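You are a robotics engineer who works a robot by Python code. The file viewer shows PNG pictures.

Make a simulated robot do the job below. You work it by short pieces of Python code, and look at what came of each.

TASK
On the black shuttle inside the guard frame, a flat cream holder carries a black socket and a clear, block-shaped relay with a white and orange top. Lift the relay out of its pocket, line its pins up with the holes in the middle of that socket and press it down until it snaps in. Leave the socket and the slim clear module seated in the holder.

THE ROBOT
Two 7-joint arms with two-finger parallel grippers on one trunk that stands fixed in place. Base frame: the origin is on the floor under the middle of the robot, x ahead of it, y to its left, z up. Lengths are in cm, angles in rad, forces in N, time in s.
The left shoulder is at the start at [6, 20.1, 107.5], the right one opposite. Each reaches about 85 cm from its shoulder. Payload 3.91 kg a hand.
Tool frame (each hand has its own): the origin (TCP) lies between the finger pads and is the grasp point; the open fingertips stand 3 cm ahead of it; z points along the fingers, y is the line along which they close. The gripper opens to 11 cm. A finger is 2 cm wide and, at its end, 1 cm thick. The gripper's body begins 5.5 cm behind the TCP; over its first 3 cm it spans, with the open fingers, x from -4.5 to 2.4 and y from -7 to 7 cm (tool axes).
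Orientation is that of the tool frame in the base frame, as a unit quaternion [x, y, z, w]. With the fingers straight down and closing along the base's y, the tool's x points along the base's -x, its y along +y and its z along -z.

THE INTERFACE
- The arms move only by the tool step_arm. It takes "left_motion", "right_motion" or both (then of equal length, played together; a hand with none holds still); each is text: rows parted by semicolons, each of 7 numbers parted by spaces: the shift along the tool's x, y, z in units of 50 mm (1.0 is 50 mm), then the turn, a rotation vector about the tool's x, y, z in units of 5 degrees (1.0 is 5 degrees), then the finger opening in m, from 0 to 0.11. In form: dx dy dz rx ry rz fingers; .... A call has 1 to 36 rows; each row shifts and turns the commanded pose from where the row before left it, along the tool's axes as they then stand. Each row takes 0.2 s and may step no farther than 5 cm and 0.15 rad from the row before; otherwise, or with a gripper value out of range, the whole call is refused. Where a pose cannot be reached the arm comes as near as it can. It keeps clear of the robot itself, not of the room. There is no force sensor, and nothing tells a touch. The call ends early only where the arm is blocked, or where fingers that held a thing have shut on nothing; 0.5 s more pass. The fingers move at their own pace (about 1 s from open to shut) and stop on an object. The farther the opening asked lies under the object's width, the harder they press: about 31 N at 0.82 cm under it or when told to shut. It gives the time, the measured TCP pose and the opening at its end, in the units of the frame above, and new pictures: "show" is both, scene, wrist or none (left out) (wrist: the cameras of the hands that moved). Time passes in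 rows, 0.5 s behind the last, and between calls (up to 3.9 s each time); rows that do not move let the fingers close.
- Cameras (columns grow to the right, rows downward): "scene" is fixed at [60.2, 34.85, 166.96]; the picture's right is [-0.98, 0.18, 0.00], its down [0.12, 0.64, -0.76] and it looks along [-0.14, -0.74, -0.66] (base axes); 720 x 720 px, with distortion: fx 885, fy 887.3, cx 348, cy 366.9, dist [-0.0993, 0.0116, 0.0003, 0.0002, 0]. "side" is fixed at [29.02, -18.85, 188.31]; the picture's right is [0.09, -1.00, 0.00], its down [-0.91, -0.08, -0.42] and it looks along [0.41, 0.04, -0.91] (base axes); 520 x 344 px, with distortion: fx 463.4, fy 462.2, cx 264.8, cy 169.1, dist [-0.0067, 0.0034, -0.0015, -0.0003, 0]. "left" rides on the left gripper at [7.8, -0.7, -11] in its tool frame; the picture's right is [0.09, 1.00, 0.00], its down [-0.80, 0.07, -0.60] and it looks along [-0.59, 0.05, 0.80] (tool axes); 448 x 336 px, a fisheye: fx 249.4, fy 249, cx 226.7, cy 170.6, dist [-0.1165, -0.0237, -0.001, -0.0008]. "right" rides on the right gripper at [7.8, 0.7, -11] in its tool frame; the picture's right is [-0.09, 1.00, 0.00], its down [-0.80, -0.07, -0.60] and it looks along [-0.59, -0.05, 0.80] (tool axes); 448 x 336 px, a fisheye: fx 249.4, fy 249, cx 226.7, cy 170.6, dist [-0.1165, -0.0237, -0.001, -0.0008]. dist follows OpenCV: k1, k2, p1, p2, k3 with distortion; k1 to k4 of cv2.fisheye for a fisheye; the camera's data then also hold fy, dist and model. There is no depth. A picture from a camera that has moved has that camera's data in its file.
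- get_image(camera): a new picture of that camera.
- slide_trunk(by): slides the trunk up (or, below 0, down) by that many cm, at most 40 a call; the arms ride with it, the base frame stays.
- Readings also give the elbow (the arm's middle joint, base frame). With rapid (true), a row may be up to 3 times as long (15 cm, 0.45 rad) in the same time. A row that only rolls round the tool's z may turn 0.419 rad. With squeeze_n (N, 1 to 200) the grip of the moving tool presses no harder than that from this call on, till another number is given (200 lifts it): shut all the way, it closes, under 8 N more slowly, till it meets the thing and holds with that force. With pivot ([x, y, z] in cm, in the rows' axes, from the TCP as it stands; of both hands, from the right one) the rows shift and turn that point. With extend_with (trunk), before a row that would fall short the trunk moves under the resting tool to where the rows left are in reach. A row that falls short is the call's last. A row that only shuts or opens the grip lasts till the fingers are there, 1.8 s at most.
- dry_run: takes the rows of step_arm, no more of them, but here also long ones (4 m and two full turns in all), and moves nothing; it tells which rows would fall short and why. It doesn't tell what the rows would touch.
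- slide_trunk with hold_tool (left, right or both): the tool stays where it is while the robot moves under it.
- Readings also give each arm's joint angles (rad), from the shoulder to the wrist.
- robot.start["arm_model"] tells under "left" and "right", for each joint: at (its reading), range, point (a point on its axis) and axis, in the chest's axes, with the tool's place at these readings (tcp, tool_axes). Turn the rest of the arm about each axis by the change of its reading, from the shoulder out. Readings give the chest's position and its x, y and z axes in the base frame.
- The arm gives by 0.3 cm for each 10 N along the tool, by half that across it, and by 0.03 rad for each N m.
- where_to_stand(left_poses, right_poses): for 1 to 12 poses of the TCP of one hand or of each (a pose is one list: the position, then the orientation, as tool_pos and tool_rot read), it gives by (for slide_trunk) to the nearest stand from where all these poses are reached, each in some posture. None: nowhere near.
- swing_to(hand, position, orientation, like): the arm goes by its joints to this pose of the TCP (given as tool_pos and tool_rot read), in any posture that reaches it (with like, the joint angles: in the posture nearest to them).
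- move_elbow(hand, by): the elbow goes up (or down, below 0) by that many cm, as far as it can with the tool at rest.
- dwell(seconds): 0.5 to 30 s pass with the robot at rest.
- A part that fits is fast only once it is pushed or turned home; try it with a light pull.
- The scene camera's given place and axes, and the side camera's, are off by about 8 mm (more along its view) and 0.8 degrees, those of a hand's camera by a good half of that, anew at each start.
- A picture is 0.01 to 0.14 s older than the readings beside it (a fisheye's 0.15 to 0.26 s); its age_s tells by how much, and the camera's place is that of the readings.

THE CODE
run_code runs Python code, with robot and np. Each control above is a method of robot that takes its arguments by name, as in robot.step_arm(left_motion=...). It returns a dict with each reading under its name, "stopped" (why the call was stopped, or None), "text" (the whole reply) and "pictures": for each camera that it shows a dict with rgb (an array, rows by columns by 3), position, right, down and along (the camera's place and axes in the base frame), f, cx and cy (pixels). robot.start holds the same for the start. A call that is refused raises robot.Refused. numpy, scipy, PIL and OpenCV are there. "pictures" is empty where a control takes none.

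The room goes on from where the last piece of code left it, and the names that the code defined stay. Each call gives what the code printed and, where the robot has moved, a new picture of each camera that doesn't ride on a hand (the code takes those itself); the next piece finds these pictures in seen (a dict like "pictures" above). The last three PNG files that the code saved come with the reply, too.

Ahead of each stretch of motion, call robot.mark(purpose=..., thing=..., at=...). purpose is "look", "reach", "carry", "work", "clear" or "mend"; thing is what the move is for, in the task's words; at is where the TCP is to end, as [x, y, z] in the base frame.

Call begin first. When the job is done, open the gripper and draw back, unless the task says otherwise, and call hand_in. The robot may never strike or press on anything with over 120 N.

Request:
begin()

```text
The code runs in /workdir/runs/start0.
t: 0.0
left_tool_pos: [37.77, 0.73, 122.63]
left_tool_rot: [0.0, 1.0, 0.0, -0.001]
left_width: 11.01
left_joint angles: [-0.826, 0.393, -0.086, 1.319, -0.223, 1.669, 0.747]
left_elbow: [14.99, 21.83, 139.97]
right_tool_pos: [37.29, -29.49, 126.09]
right_tool_rot: [0.0, 1.0, 0.002, -0.001]
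right_width: 11.01
right_joint angles: [-0.044, 0.021, 0.112, 1.347, -0.358, 1.813, 0.075]
right_elbow: [6.54, -31.73, 139.62]
trunk travel left (down, up): [-51.9, 7.1]
chest position: [0.17, -0.02, 107.54]
chest axes: [[1.0, 0.0, -0.0013], [0.0, 1.0, 0.0006], [0.0013, -0.0006, 1.0]]
at 0 s; pictures: scene, side
```

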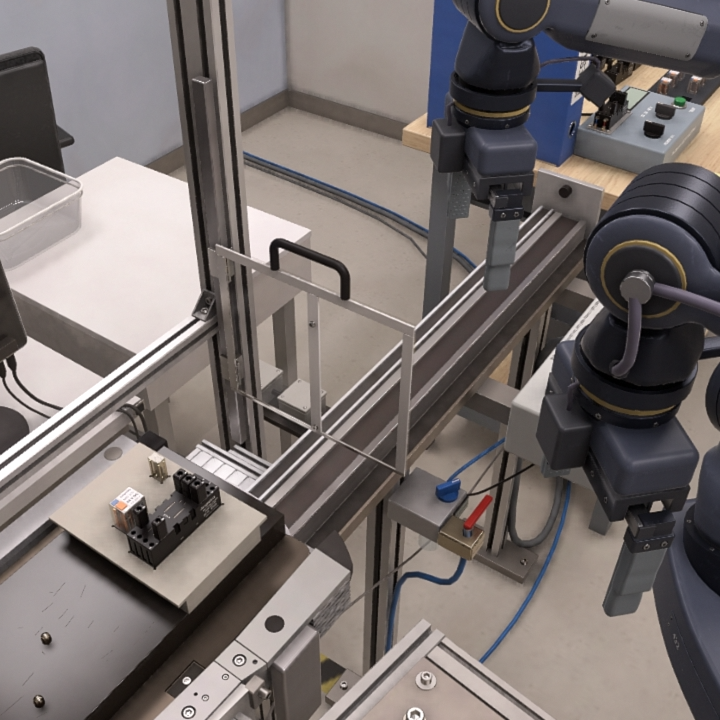

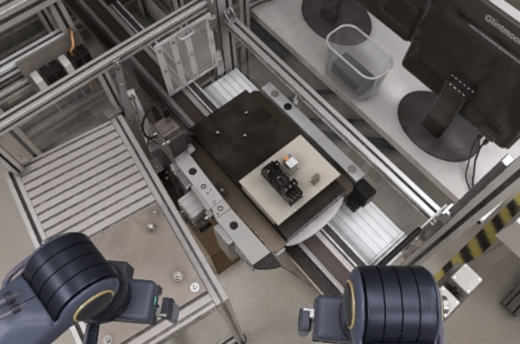

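```python
import cv2, json
from PIL import Image
print(robot.start.keys())
for k,v in robot.start['pictures'].items():
    print(k,{a:b for a,b in v.items() if a!='rgb'})
print(robot.start['arm_model'])
def crop(p,box,s,name):
    im=Image.fromarray(p['rgb']).crop(box); im=im.resize((im.width*s,im.height*s),Image.BICUBIC); im.save(name)
P0=robot.start['pictures']
crop(P0['scene'],(80,420,260,600),6,'a.png')
crop(P0['side'],(230,125,350,235),9,'b.png')
```

```text
dict_keys(['stopped', 'text', 't', 'left_tool_pos', 'left_tool_rot', 'left_width', 'left_joint angles', 'left_elbow', 'right_tool_pos', 'right_tool_rot', 'right_width', 'right_joint angles', 'right_elbow', 'trunk travel left (down, up)', 'chest position', 'chest axes', 'pictures', 'arm_model'])
scene {'position': array([ 60.2 ,  34.85, 166.96]), 'right': array([-0.9833,  0.1818,  0.    ]), 'down': array([ 0.1192,  0.6448, -0.755 ]), 'along': array([-0.1373, -0.7424, -0.6557]), 'f': 885.0, 'cx': 348.0, 'cy': 366.9, 'fy': 887.3, 'dist': array([-0.0993,  0.0116,  0.0003,  0.0002,  0.    ]), 'model': 'radial', 'age_s': 0.037}
right {'position': array([ 29.2 , -28.72, 137.22]), 'right': array([0.0882, 0.9961, 0.001 ]), 'down': array([ 0.801 , -0.0716,  0.5944]), 'along': array([ 0.5922, -0.0516, -0.8041]), 'f': 249.4, 'cx': 226.7, 'cy': 170.6, 'fy': 249.0, 'dist': array([-0.1165, -0.0237, -0.001 , -0.0008]), 'model': 'fisheye', 'age_s': 0.233}
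left {'position': array([2.9760e+01, 1.2000e-01, 1.3355e+02]), 'right': array([-8.94e-02,  9.96e-01,  1.00e-04]), 'down': array([0.8012, 0.0719, 0.594 ]), 'along': array([ 0.5915,  0.0531, -0.8045]), 'f': 249.4, 'cx': 226.7, 'cy': 170.6, 'fy': 249.0, 'dist': array([-0.1165, -0.0237, -0.001 , -0.0008]), 'model': 'fisheye', 'age_s': 0.175}
side {'position': array([ 29.02, -18.85, 188.31]), 'right': array([ 0.0922, -0.9957,  0.    ]), 'down': array([-0.9053, -0.0839, -0.4165]), 'along': array([ 0.4147,  0.0384, -0.9091]), 'f': 463.4, 'cx': 264.8, 'cy': 169.1, 'fy': 462.2, 'dist': array([-0.0067,  0.0034, -0.0015, -0.0003,  0.    ]), 'model': 'radial', 'age_s': 0.04}
{'left': {'at': [-0.82484, 0.39322, -0.08517, 1.31999, -0.2241, 1.66784, 0.747], 'range': [[-2.25147, 2.25147], [-1.46608, 2.05949], [-2.56563, 2.56563], [0.03491, 2.6529], [-2.86234, 2.86234], [-2.00713, 2.00713], [-3.00197, 3.00197]], 'point': [[5.88, 14.68, -15.1], [5.86, 20.21, 0.02], [8.49, 20.75, 9.8], [14.61, 22.0, 32.62], [21.9, 15.25, 33.6], [37.39, 0.9, 35.69], [37.4, 0.89, 28.69]], 'axis': [[-0.0012, 0.3435, 0.9392], [0.7348, 0.6373, -0.2322], [-0.2589, -0.0529, -0.9645], [0.6787, 0.7005, -0.2206], [-0.73, 0.6763, -0.0986], [0.6796, 0.7336, 0.0006], [-0.0016, 0.0007, 1.0]], 'slides': [False, False, False, False, False, False, False], 'tcp': [37.42, 0.88, 15.19], 'tool_axes': [[-1.0, 0.0001, -0.0016], [0.0001, 1.0, -0.0007], [0.0016, -0.0007, -1.0]]}, 'right': {'at': [-0.04363, 0.02147, 0.11118, 1.34705, -0.35867, 1.8134, 0.07487], 'range': [[-2.25147, 2.25147], [-1.46608, 2.05949], [-2.56563, 2.56563], [0.03491, 2.6529], [-2.86234, 2.86234], [-2.00713, 2.00713], [-3.00197, 3.00197]], 'point': [[5.88, -14.56, -15.08], [5.86, -20.07, 0.04], [6.07, -23.53, 9.57], [6.55, -31.61, 31.81], [16.21, -30.88, 34.22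], [36.74, -29.34, 39.35], [36.75, -29.34, 32.35]], 'axis': [[0.0012, 0.3423, -0.9396], [-0.0441, 0.9387, 0.3419], [0.0202, -0.3413, 0.9397], [-0.1546, 0.9275, 0.3402], [0.9676, 0.0726, 0.2417], [-0.0747, 0.9972, -0.0004], [0.0016, -0.0003, -1.0]], 'slides': [False, False, False, False, False, False, False], 'tcp': [36.77, -29.35, 18.85], 'tool_axes': [[-1.0, 0.0001, -0.0016], [0.0001, 1.0, -0.0003], [0.0016, -0.0003, -1.0]]}}
at 0 s; pictures: a.png, b.png
```

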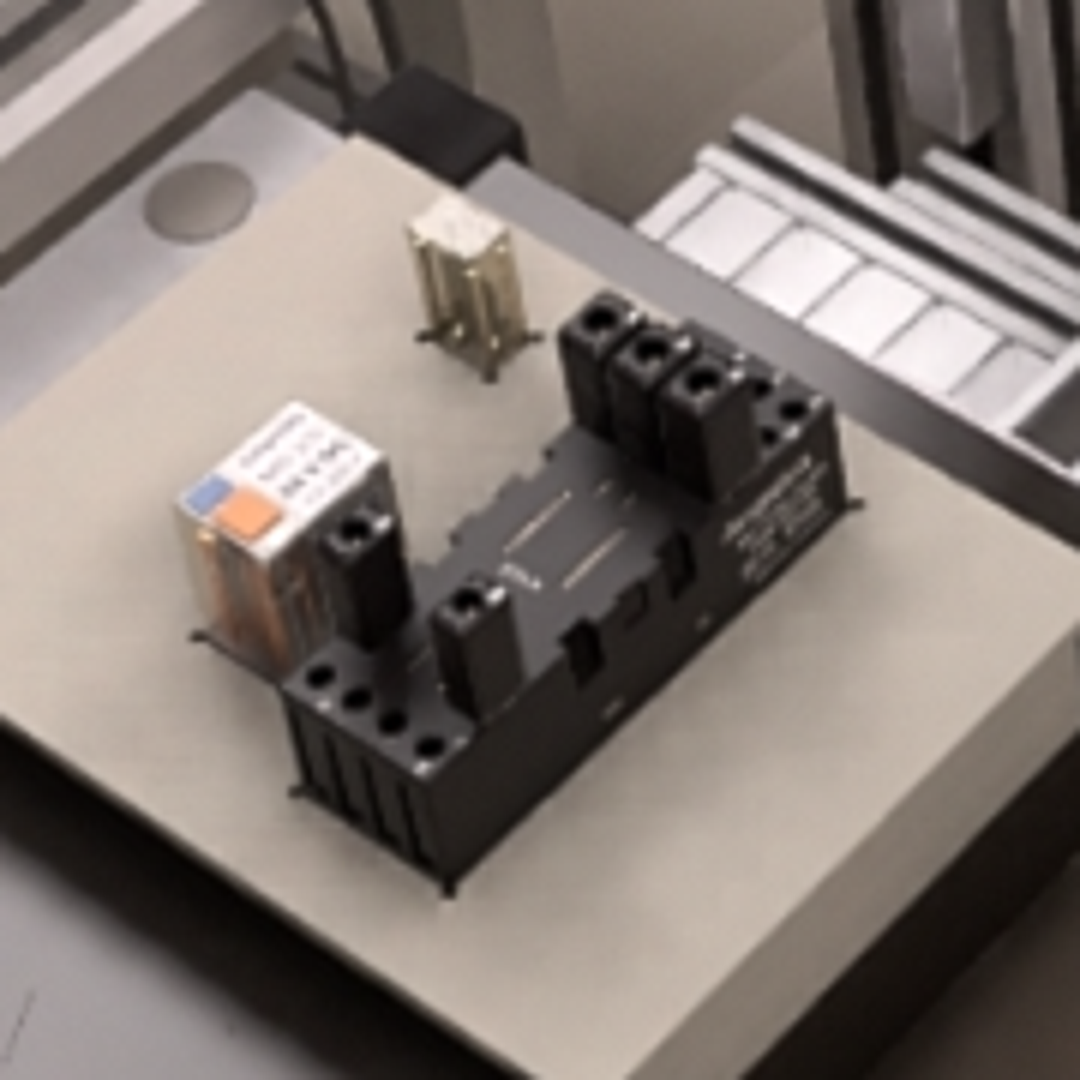

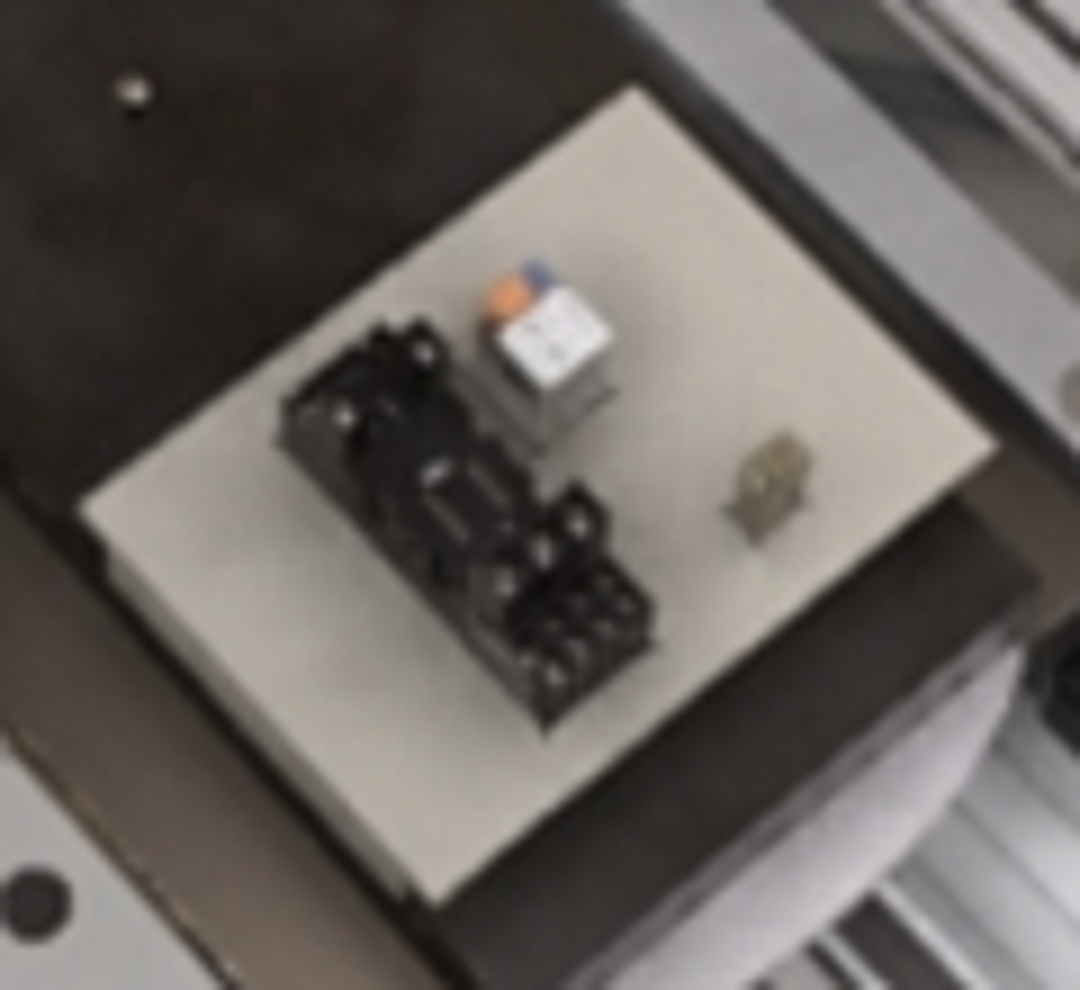

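```python
def K(p): return np.array([[p['f'],0,p['cx']],[0,p['fy'],p['cy']],[0,0,1.]])
def Rm(p): return np.array([p['right'],p['down'],p['along']],float)
def ray(p,uv):
    uv=np.array(uv,float).reshape(-1,1,2)
    if p['model']=='fisheye': n=cv2.fisheye.undistortPoints(uv,K(p),np.array(p['dist'],float))
    else: n=cv2.undistortPoints(uv,K(p),np.array(p['dist'],float))
    n=n.reshape(-1,2); d=np.c_[n,np.ones(len(n))]@Rm(p); d/=np.linalg.norm(d,axis=1)[:,None]
    return d[0] if len(d)==1 else d
def proj(p,X):
    X=np.array(X,float).reshape(-1,3); c=(X-p['position'])@Rm(p).T
    if p['model']=='fisheye': uv=cv2.fisheye.projectPoints(c.reshape(-1,1,3),np.zeros(3),np.zeros(3),K(p),np.array(p['dist'],float))[0]
    else: uv=cv2.projectPoints(c,np.zeros(3),np.zeros(3),K(p),np.array(p['dist'],float))[0]
    uv=uv.reshape(-1,2); return uv[0] if len(uv)==1 else uv
def tri(obs):
    A=np.zeros((3,3));b=np.zeros(3);ds=[]
    for p,uv in obs:
        d=ray(p,uv);M=np.eye(3)-np.outer(d,d);A+=M;b+=M@p['position'];ds.append((M,p['position']))
    X=np.linalg.solve(A,b); return X,[round(float(np.linalg.norm(M@(X-o))),2) for M,o in ds]
def onz(p,uv,z):
    d=ray(p,uv); return p['position']+d*(z-p['position'][2])/d[2]
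np.set_printoptions(precision=3,suppress=True)
sa=lambda u,v:(80+(u+.5)/6-.5,420+(v+.5)/6-.5)
sb=lambda u,v:(230+(u+.5)/9-.5,125+(v+.5)/9-.5)
pts={'holderfar':((357,137),(997,445)),'orange':((245,512),(508,297)),'blue':((208,493),(537,274)),'relay c1':((297,402),(612,332)),'relay c2':((386,456),(547,388)),'sock c':((450,888),(282,440)),'sock c2':((853,503),(546,730)),'mod':((458,225),(780,457))}
for k,(a,b) in pts.items(): print(k,*tri([(P0['scene'],sa(*a)),(P0['side'],sb(*b))]))
for k,(a,b) in {'h2':((50,518),(634,86)),'h3':((182,606),(80,510)),'h4':((266,516),(440,906))}.items(): print(k,*tri([(P0['scene'],a),(P0['side'],sb(*b))]))
crop(P0['left'],(0,0,448,336),3,'a.png');crop(P0['right'],(0,0,448,336),3,'b.png');crop(P0['side'],(0,0,520,344),3,'c.png')
```

```text
holderfar [ 69.364 -30.866 101.766] [0.52, 0.52]
orange [ 70.475 -19.515 105.326] [0.65, 0.65]
blue [ 71.097 -20.101 105.237] [0.6, 0.6]
relay c1 [ 69.814 -21.846 105.133] [0.55, 0.55]
relay c2 [ 68.415 -20.533 105.055] [0.61, 0.61]
sock c [ 68.039 -14.69  101.88 ] [0.62, 0.62]
sock c2 [ 61.544 -21.16  101.85 ] [0.58, 0.58]
mod [ 67.346 -25.737 104.576] [0.53, 0.53]
h2 [ 77.8   -22.041 102.023] [0.53, 0.53]
h3 [ 65.861 -10.303 101.801] [0.57, 0.57]
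h4 [ 57.479 -19.196 101.434] [0.65, 0.65]
at 0 s; pictures: a.png, b.png, c.png
```

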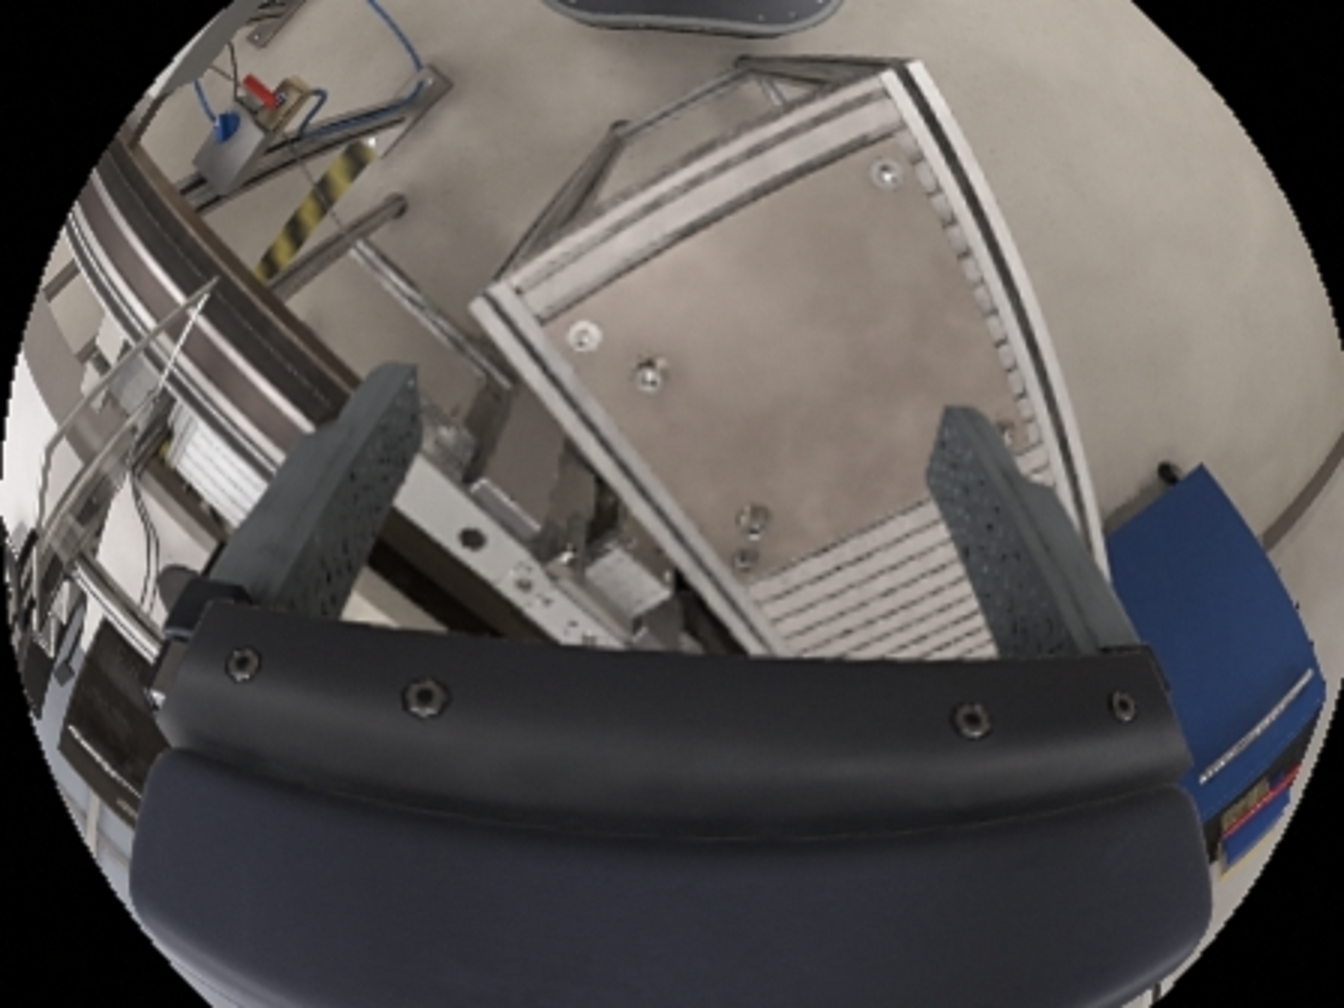

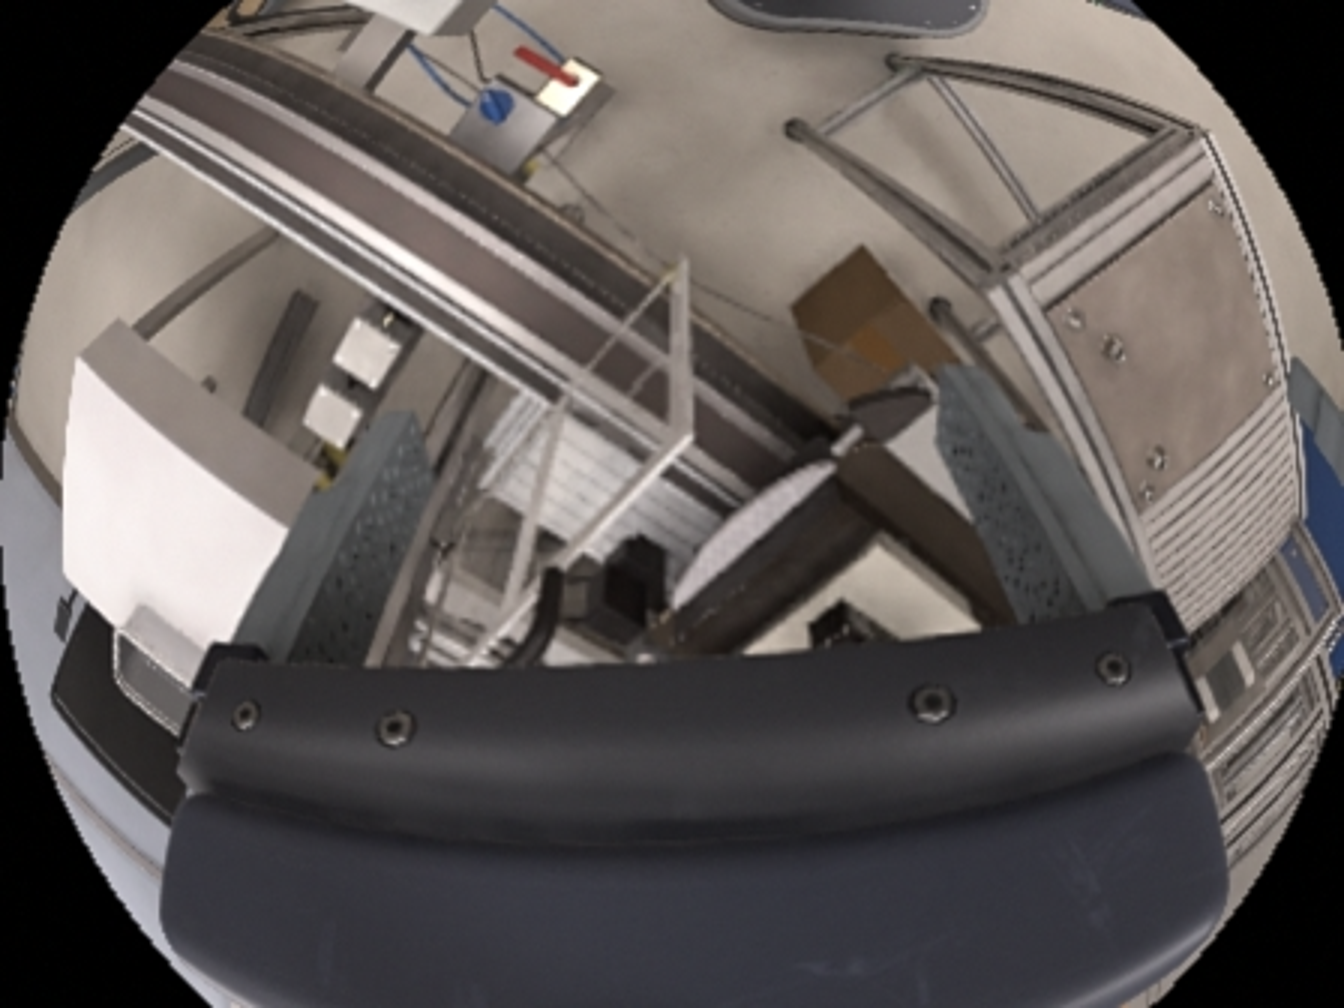

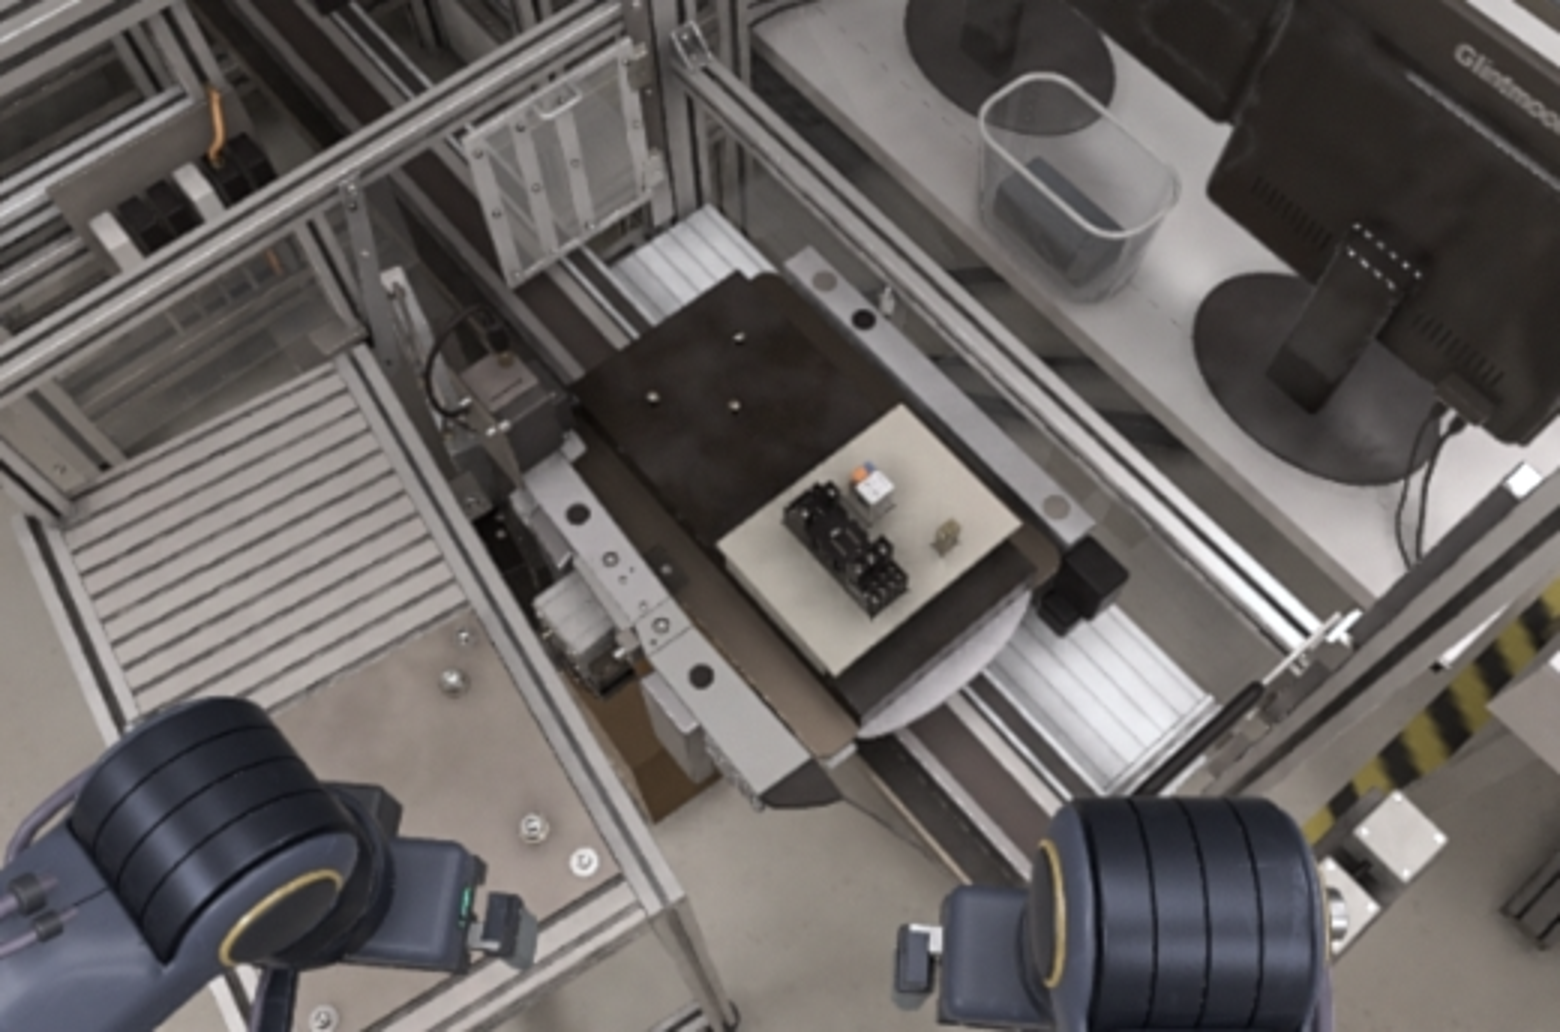

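```python
from scipy.spatial.transform import Rotation as Rot
print('door top',*tri([(P0['scene'],(413,328)),(P0['right'],(230,145.5))]))
print('door bot',*tri([(P0['scene'],(405,475)),(P0['right'],(228,87))]))
print('handle near',*tri([(P0['scene'],(343,268)),(P0['right'],(184,192))]))
print('handle far',*tri([(P0['scene'],(276,243)),(P0['side'],(417,229))]))
print('hinge top',*tri([(P0['scene'],(217,246)),(P0['side'],(446,205))]))
print('rail end',*tri([(P0['scene'],(200,322)),(P0['side'],(438,210))]))
def Rtool(yaw,lean):
    # yaw: heading of -x tool (deg); lean: fingers lean forward
    R0=np.array([[-1,0,0],[0,1,0],[0,0,-1.]])
    return Rot.from_euler('z',yaw,degrees=True).as_matrix()@Rot.from_euler('y',-lean,degrees=True).as_matrix()@R0
for yaw in (45,-45):
  for lean in (0,5,10,15,20):
    R=Rtool(yaw,lean);q=list(Rot.from_matrix(R).as_quat())
    ps=[list(np.array(t)-R[:,2]*2.3)+q for t in ([69.8,-20.4,104.3],[69.8,-20.4,110],[65.8,-18.9,110],[65.8,-18.9,106])]
    r=robot.where_to_stand(right_poses=[[float(a) for a in p] for p in ps]);print(yaw,lean,R[:,2],r['text'])
ims=[robot.get_image(camera='scene')['pictures']['scene'] for i in range(6)]
av=np.mean([i['rgb'].astype(float) for i in ims],0)
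def crop2(a,box,s,name,g=1.0):
    a=a[box[1]:box[3],box[0]:box[2]].astype(np.float32)/255
    a=cv2.resize(a,None,fx=s,fy=s,interpolation=cv2.INTER_CUBIC).clip(0,1)**g
    a=(a*255).astype(np.uint8)
    if name: Image.fromarray(a).save(name)
    return a
crop2(av,(100,460,230,580),10,'a.png',0.6)
```

```text
door top [ 42.307 -29.33  114.522] [0.36, 0.36]
door bot [ 42.185 -29.425  93.539] [0.35, 0.35]
handle near [ 47.275 -35.414 117.043] [0.66, 0.66]
handle far [ 53.346 -41.016 117.557] [0.28, 0.28]
hinge top [ 59.29  -47.247 113.933] [0.23, 0.23]
rail end [ 62.556 -49.974 102.025] [0.1, 0.1]
45 0 [ 0.  0. -1.] by: None
45 5 [ 0.062  0.062 -0.996] by: None
45 10 [ 0.123  0.123 -0.985] by: None
45 15 [ 0.183  0.183 -0.966] by: None
45 20 [ 0.242  0.242 -0.94 ] by: None
-45 0 [ 0.  0. -1.] by: None
-45 5 [ 0.062 -0.062 -0.996] by: None
-45 10 [ 0.123 -0.123 -0.985] by: None
-45 15 [ 0.183 -0.183 -0.966] by: None
-45 20 [ 0.242 -0.242 -0.94 ] by: None
at 0 s; pictures: scene, side, a.png
```

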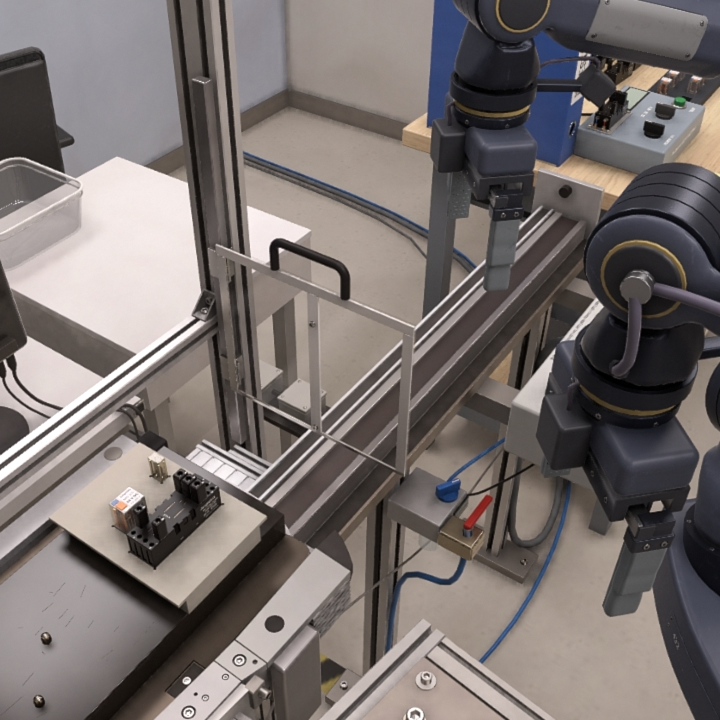

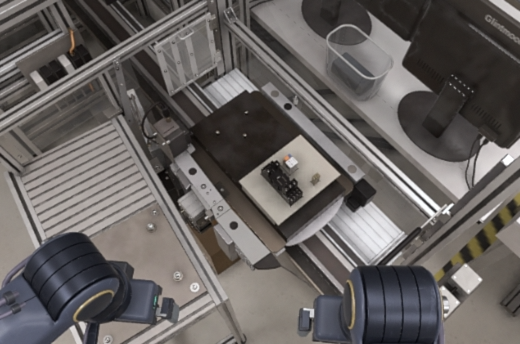

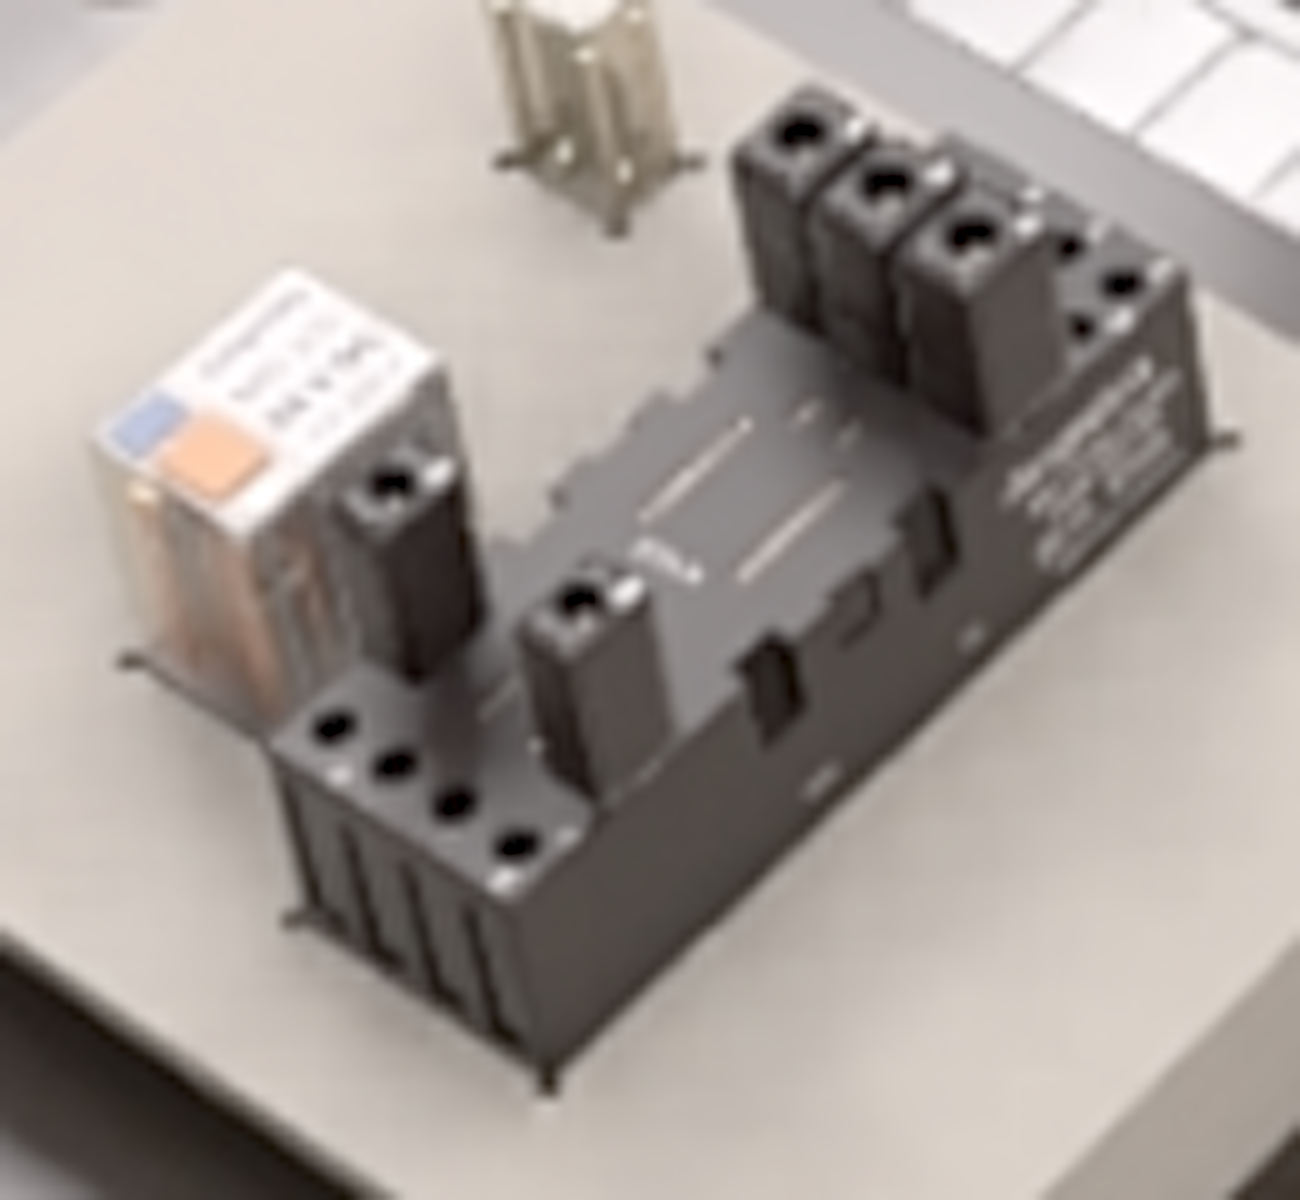

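```python
S=robot.start
def pose(r,h='right'): return np.array(r[h+'_tool_pos'],float),Rot.from_quat(r[h+'_tool_rot']).as_matrix()
def row(p0,R0,p1,R1,w):
    d=R0.T@(p1-p0)/5; rv=np.degrees(Rot.from_matrix(R0.T@R1).as_rotvec())/5
    return ' '.join('%.5f'%a for a in list(d)+list(rv))+' %.4f'%w
p0,R0=pose(S)
for yaw in (45,-45):
  for lean in (0,10,20,30):
    R=Rtool(yaw,lean);t=np.array([69.8,-20.4,104.3])-R[:,2]*2.3
    r=robot.dry_run(right_motion=row(p0,R0,t,R,0.05));print(yaw,lean,r['text'])
    print(robot.where_to_stand(right_poses=[[float(a) for a in list(t)+list(Rot.from_matrix(R).as_quat())]])['text'])
```

```text
45 0 right hand would fall short: row 1 (row 1: joint 4 at its end (1 is at the shoulder); short by 2.2 cm and 0.035 rad; the last pose is in reach with the trunk moved by 5.0 cm; with extend_with the robot looks for a place from which the rows are in reach)
by: None
45 10 every row is in reach
by: None
45 20 every row is in reach
by: 0.0
45 30 every row is in reach
by: 0.0
-45 0 right hand would fall short: row 1 (row 1: joint 4 at its end (1 is at the shoulder); short by 2.2 cm and 0.035 rad; the last pose is in reach with the trunk moved by 5.0 cm; with extend_with the robot looks for a place from which the rows are in reach)
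by: None
-45 10 every row is in reach
by: None
-45 20 every row is in reach
by: 0.0
-45 30 every row is in reach
by: 0.0
at 0 s; pictures: scene, side
```

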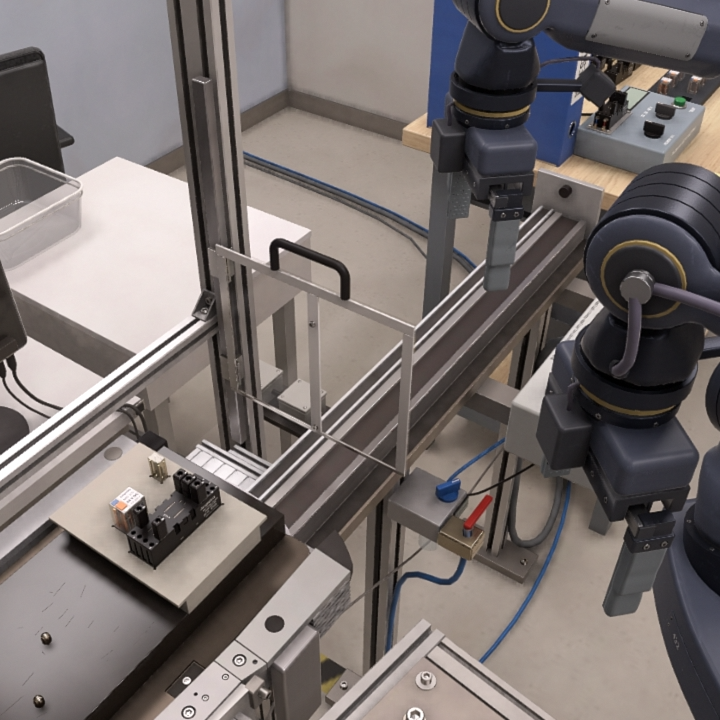

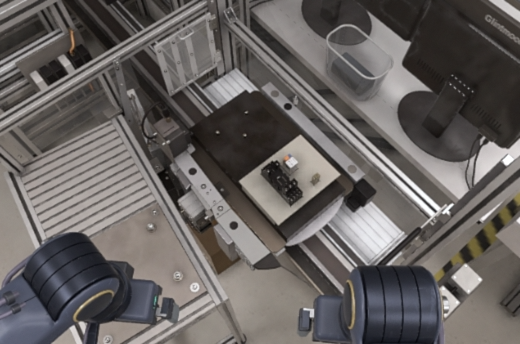

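```python
sc=P0['scene']
sd=lambda u,v:(100+(u+.5)/10-.5,460+(v+.5)/10-.5)
zH=101.8
A=onz(sc,sd(548,1070),zH);B=onz(sc,sd(1208,445),zH);C=onz(sc,sd(312,915),zH)
u=(A-B)/np.linalg.norm(A-B);v=np.array([u[1],-u[0],0]);print(A,B,C,np.linalg.norm(A-B),np.linalg.norm(A-C),np.degrees(np.arctan2(u[1],u[0])),(C-A)@u)
O=(B+C)/2
def loc(X): return np.array([(X-O)@u,(X-O)@v,X[2]-zH])
def vert(p,base,uv):
    d=ray(p,uv);o=p['position'];t=((base[:2]-o[:2])@d[:2])/(d[:2]@d[:2]);return o+t*d
D=vert(sc,A,sd(510,905));print('deck',loc(D),loc(vert(sc,B,sd(1185,272))),loc(vert(sc,C,sd(272,742))))
zd=D[2]
T=onz(sc,sd(598,802),zd);print('tower base',loc(T),loc(onz(sc,sd(674,738),zd)));Tt=vert(sc,T,sd(563,645));print(loc(Tt))
zt=Tt[2]
for n,uv in dict(t1=(390,485),t2=(580,602),t3=(797,133),t4=(885,186),t5=(970,236),t1a=(340,497),t1b=(410,440),t1c=(458,468),t1d=(385,528),t5a=(955,285),t3a=(730,152),t2c=(648,585)).items(): print(n,loc(onz(sc,sd(*uv),zt)))
for n,uv in dict(s1a=(640,520),s1b=(750,420),s2a=(738,582),s2b=(843,482),c1=(805,412),c2=(848,435),t5b=(978,435),t3b=(760,305)).items(): print(n,loc(onz(sc,sd(*uv),zd)))
Rb=onz(sc,sd(150,662),zH);Rt=vert(sc,Rb,sd(92,438));print('relay',loc(Rb),loc(Rt))
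for uv in [(92,438),(292,268),(440,355),(243,532)]: print(loc(onz(sc,sd(*uv),Rt[2])))
for uv in [(520,162),(618,222),(682,162)]: print('mod',loc(onz(sc,sd(*uv),zH)))
crop2(av,(570,480,700,630),7,'a.png',0.7)
crop2(av,(450,160,560,310),7,'b.png',0.7);
```

```text
[ 68.636 -15.252 101.8  ] [ 62.196 -21.52  101.8  ] [ 70.735 -17.366 101.8  ] 8.986319366314294 2.9794608354851593 44.2224675028628 0.030528618755454585
deck [ 4.459 -1.503  2.397] [-4.527 -1.507  2.48 ] [4.46  1.459 2.487]
tower base [ 3.177 -1.337  2.397] [ 2.256 -1.387  2.397]
[ 3.168 -1.343  4.587]
t1 [2.771 1.19  4.587]
t2 [ 2.734 -1.126  4.587]
t3 [-2.435  1.136  4.587]
t4 [-2.429  0.026  4.587]
t5 [-2.435 -1.024  4.587]
t1a [3.132 1.454 4.587]
t1b [2.294 1.417 4.587]
t1c [2.273 0.835 4.587]
t1d [3.148 0.873 4.587]
t5a [-1.918 -1.314  4.587]
t3a [-1.901  1.478  4.587]
t2c [ 2.244 -1.479  4.587]
s1a [0.608 0.625 2.397]
s1b [-0.857  0.63   2.397]
s2a [ 0.611 -0.613  2.397]
s2b [-0.817 -0.584  2.397]
c1 [-1.227  0.28   2.397]
c2 [-1.257 -0.235  2.397]
t5b [-1.962 -1.215  2.397]
t3b [-1.938  1.527  2.397]
relay [3.323 4.858 0.   ] [3.29  4.837 3.203]
[3.29  4.837 3.203]
[0.748 4.83  3.203]
[0.694 2.942 3.203]
[3.251 2.899 3.203]
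mod [-3.254  6.475  0.   ]
mod [-3.253  5.125  0.   ]
mod [-4.197  5.163  0.   ]
at 0 s; pictures: a.png, b.png
```

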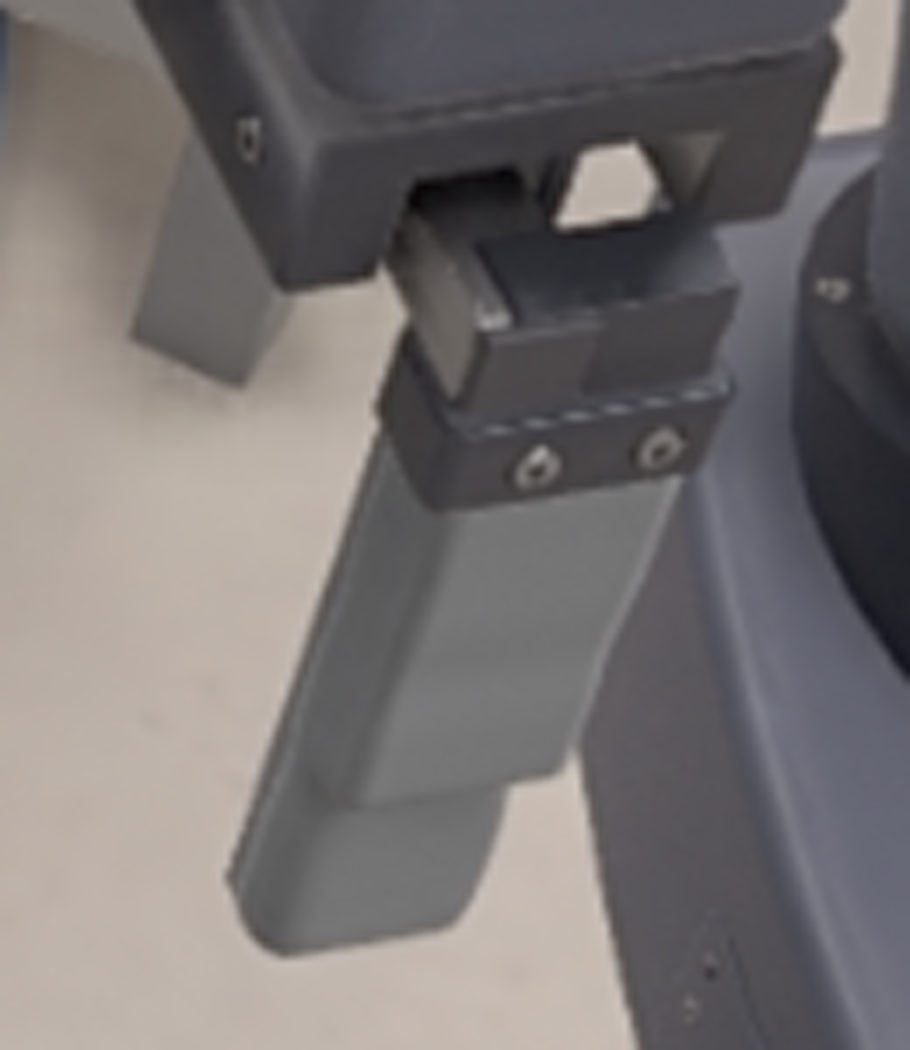

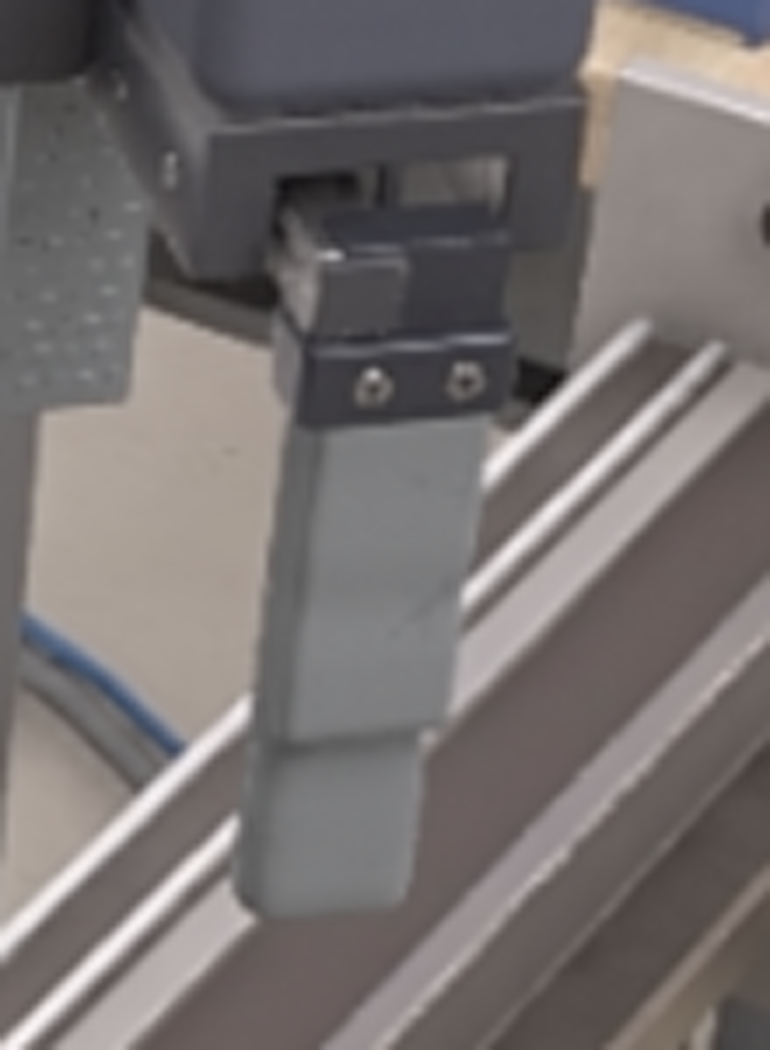

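```python
from scipy.spatial.transform import Slerp
from scipy.interpolate import CubicSpline
def rows_from(poses):
    return '; '.join(row(a[0],a[1],b[0],b[1],b[2]) for a,b in zip(poses[:-1],poses[1:]))
def ease(n): 
    t=np.linspace(0,1,n+1); return t*t*(3-2*t)
def line(p0,R0,w0,p1,R1,w1,n,ctrl=None):
    sl=Slerp([0,1],Rot.from_matrix([R0,R1]));out=[]
    for s in ease(n):
        p=p0+(p1-p0)*s if ctrl is None else (1-s)**2*p0+2*s*(1-s)*ctrl+s*s*p1
        out.append((p,sl(min(s,1)).as_matrix(),w0+(w1-w0)*s))
    return out
LEAN=12
log=[]
def snap(r,tag):
    g=robot.get_image(camera='right');e=dict(tag=tag,r=r,p=pose(r)[0],R=pose(r)[1],w=r['right_width'],right=g['pictures']['right'])
    e['scene']=robot.get_image(camera='scene')['pictures']['scene'];e['side']=robot.get_image(camera='side')['pictures']['side']
    for c in ('right','scene'):
        e[c+'_av']=np.mean([e[c]['rgb'].astype(float)]+[robot.get_image(camera=c)['pictures'][c]['rgb'].astype(float) for i in range(3)],0)
    log.append(e);return e
p1=np.array([64.5,-20.8,117.5]);R1=Rtool(-38,LEAN)
robot.mark(purpose='reach',thing='relay',at=[float(a) for a in p1])
r=robot.slide_trunk(by=6.0);print(r['text'])
pc,Rc=pose(r)
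m=rows_from(line(pc,Rc,0.11,p1,R1,0.05,13,ctrl=np.array([54,-23.5,128.])))
d=robot.dry_run(right_motion=m);print(d['text'])
if 'every row' in d['text']:
    r=robot.step_arm(right_motion=m);print(r['text']);pc,Rc=p1,R1
    e=snap(r,'way');crop2(e['right_av'],(0,0,448,336),3,'a.png',0.8)
```

```text
t: 1.3
left_tool_pos: [37.7, 0.71, 128.52]
left_tool_rot: [0.0, 1.0, 0.001, -0.001]
left_width: 11.01
left_joint angles: [-0.827, 0.394, -0.089, 1.319, -0.223, 1.669, 0.745]
left_elbow: [14.58, 21.87, 146.16]
right_tool_pos: [37.21, -29.52, 132.05]
right_tool_rot: [0.0, 1.0, 0.002, -0.001]
right_width: 11.01
right_joint angles: [-0.054, 0.023, 0.099, 1.347, -0.358, 1.813, 0.075]
right_elbow: [6.98, -31.6, 145.39]
trunk travel left (down, up): [-57.9, 1.1]
chest position: [0.25, -0.08, 113.49]
chest axes: [[1.0, 0.0, -0.0013], [0.0, 1.0, 0.0007], [0.0013, -0.0007, 1.0]]
every row is in reach
t: 4.4
left_tool_pos: [37.69, 0.81, 128.8]
left_tool_rot: [0.0, 1.0, 0.0, -0.001]
left_width: 11.01
left_joint angles: [-0.829, 0.391, -0.087, 1.321, -0.223, 1.67, 0.749]
left_elbow: [14.74, 21.87, 146.03]
right_tool_pos: [64.38, -20.79, 117.64]
right_tool_rot: [0.322, 0.941, -0.034, 0.098]
right_width: 5.09
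right_joint angles: [-0.19, 0.813, -0.01, 0.791, -0.492, 1.463, 0.848]
right_elbow: [30.2, -23.71, 137.05]
right joints allow a turn about the tool's z of: [2.269, -4.014]
trunk travel left (down, up): [-57.9, 1.1]
chest position: [0.25, 0.03, 113.46]
chest axes: [[1.0, 0.0, -0.0022], [0.0, 1.0, 0.0003], [0.0022, -0.0003, 1.0]]
at 4 s; pictures: scene, side, a.png
```

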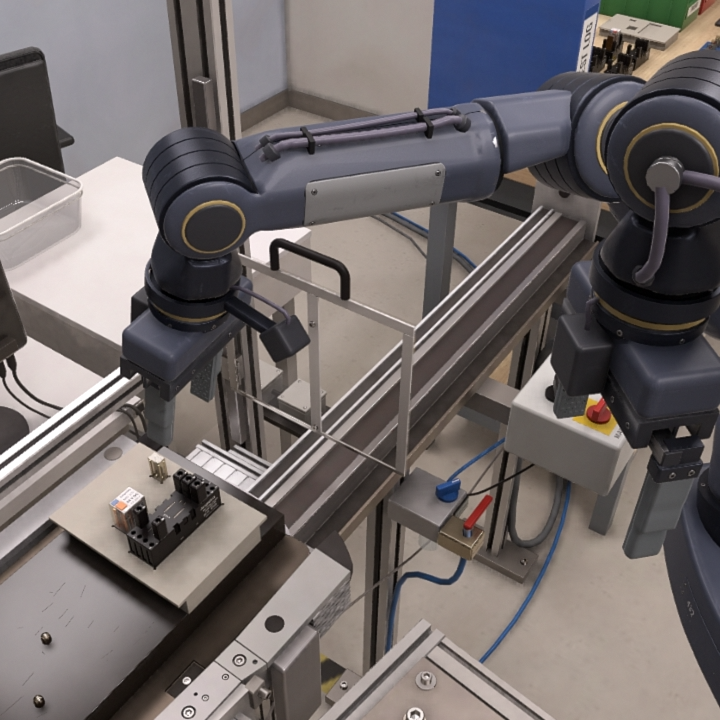

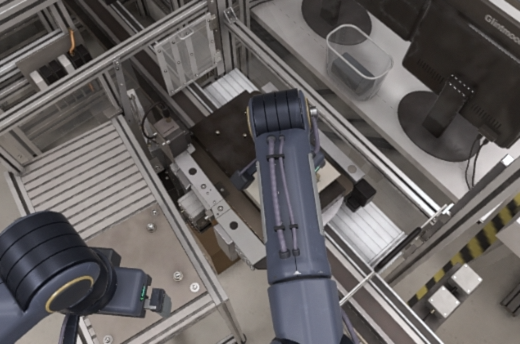

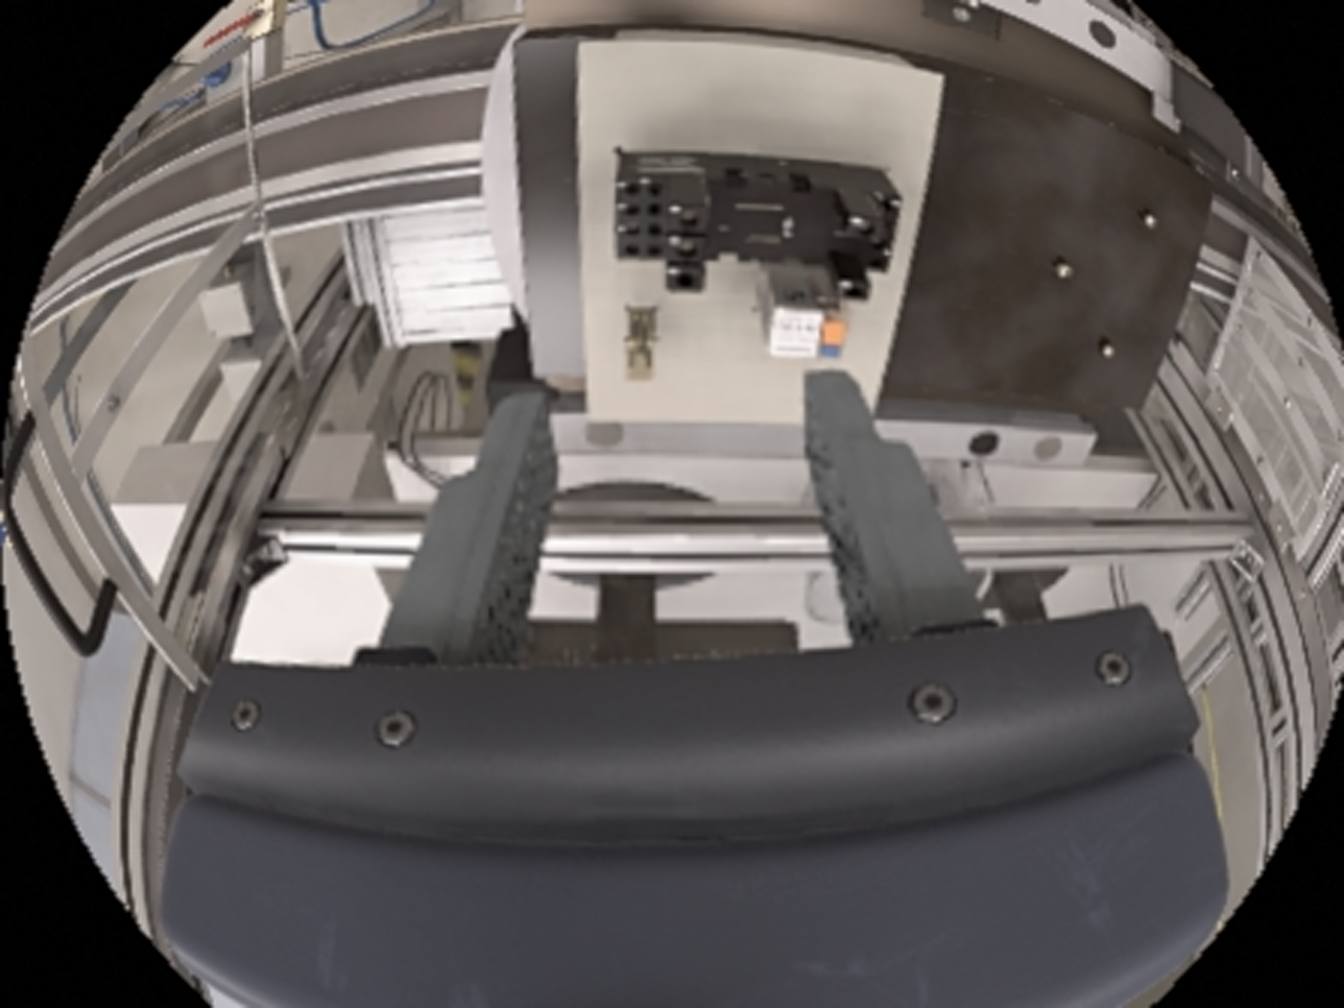

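```python
crop2(e['right_av'],(180,5,330,150),9,'a.png',0.7)
crop2(e['scene_av'],(30,360,290,630),5,'b.png',0.7);print({a:b for a,b in e['right'].items() if a!='rgb'});print(r['right_tool_rot'],r['right_tool_pos'])
```

```text
{'position': array([ 56.8 , -14.16, 126.78]), 'right': array([0.679, 0.734, 0.017]), 'down': array([ 0.478, -0.46 ,  0.748]), 'along': array([ 0.557, -0.5  , -0.663]), 'f': 249.4, 'cx': 226.7, 'cy': 170.6, 'fy': 249.0, 'dist': array([-0.117, -0.024, -0.001, -0.001]), 'model': 'fisheye', 'age_s': 0.245}
[0.322, 0.941, -0.034, 0.098] [64.38, -20.79, 117.64]
at 4 s; pictures: a.png, b.png
```

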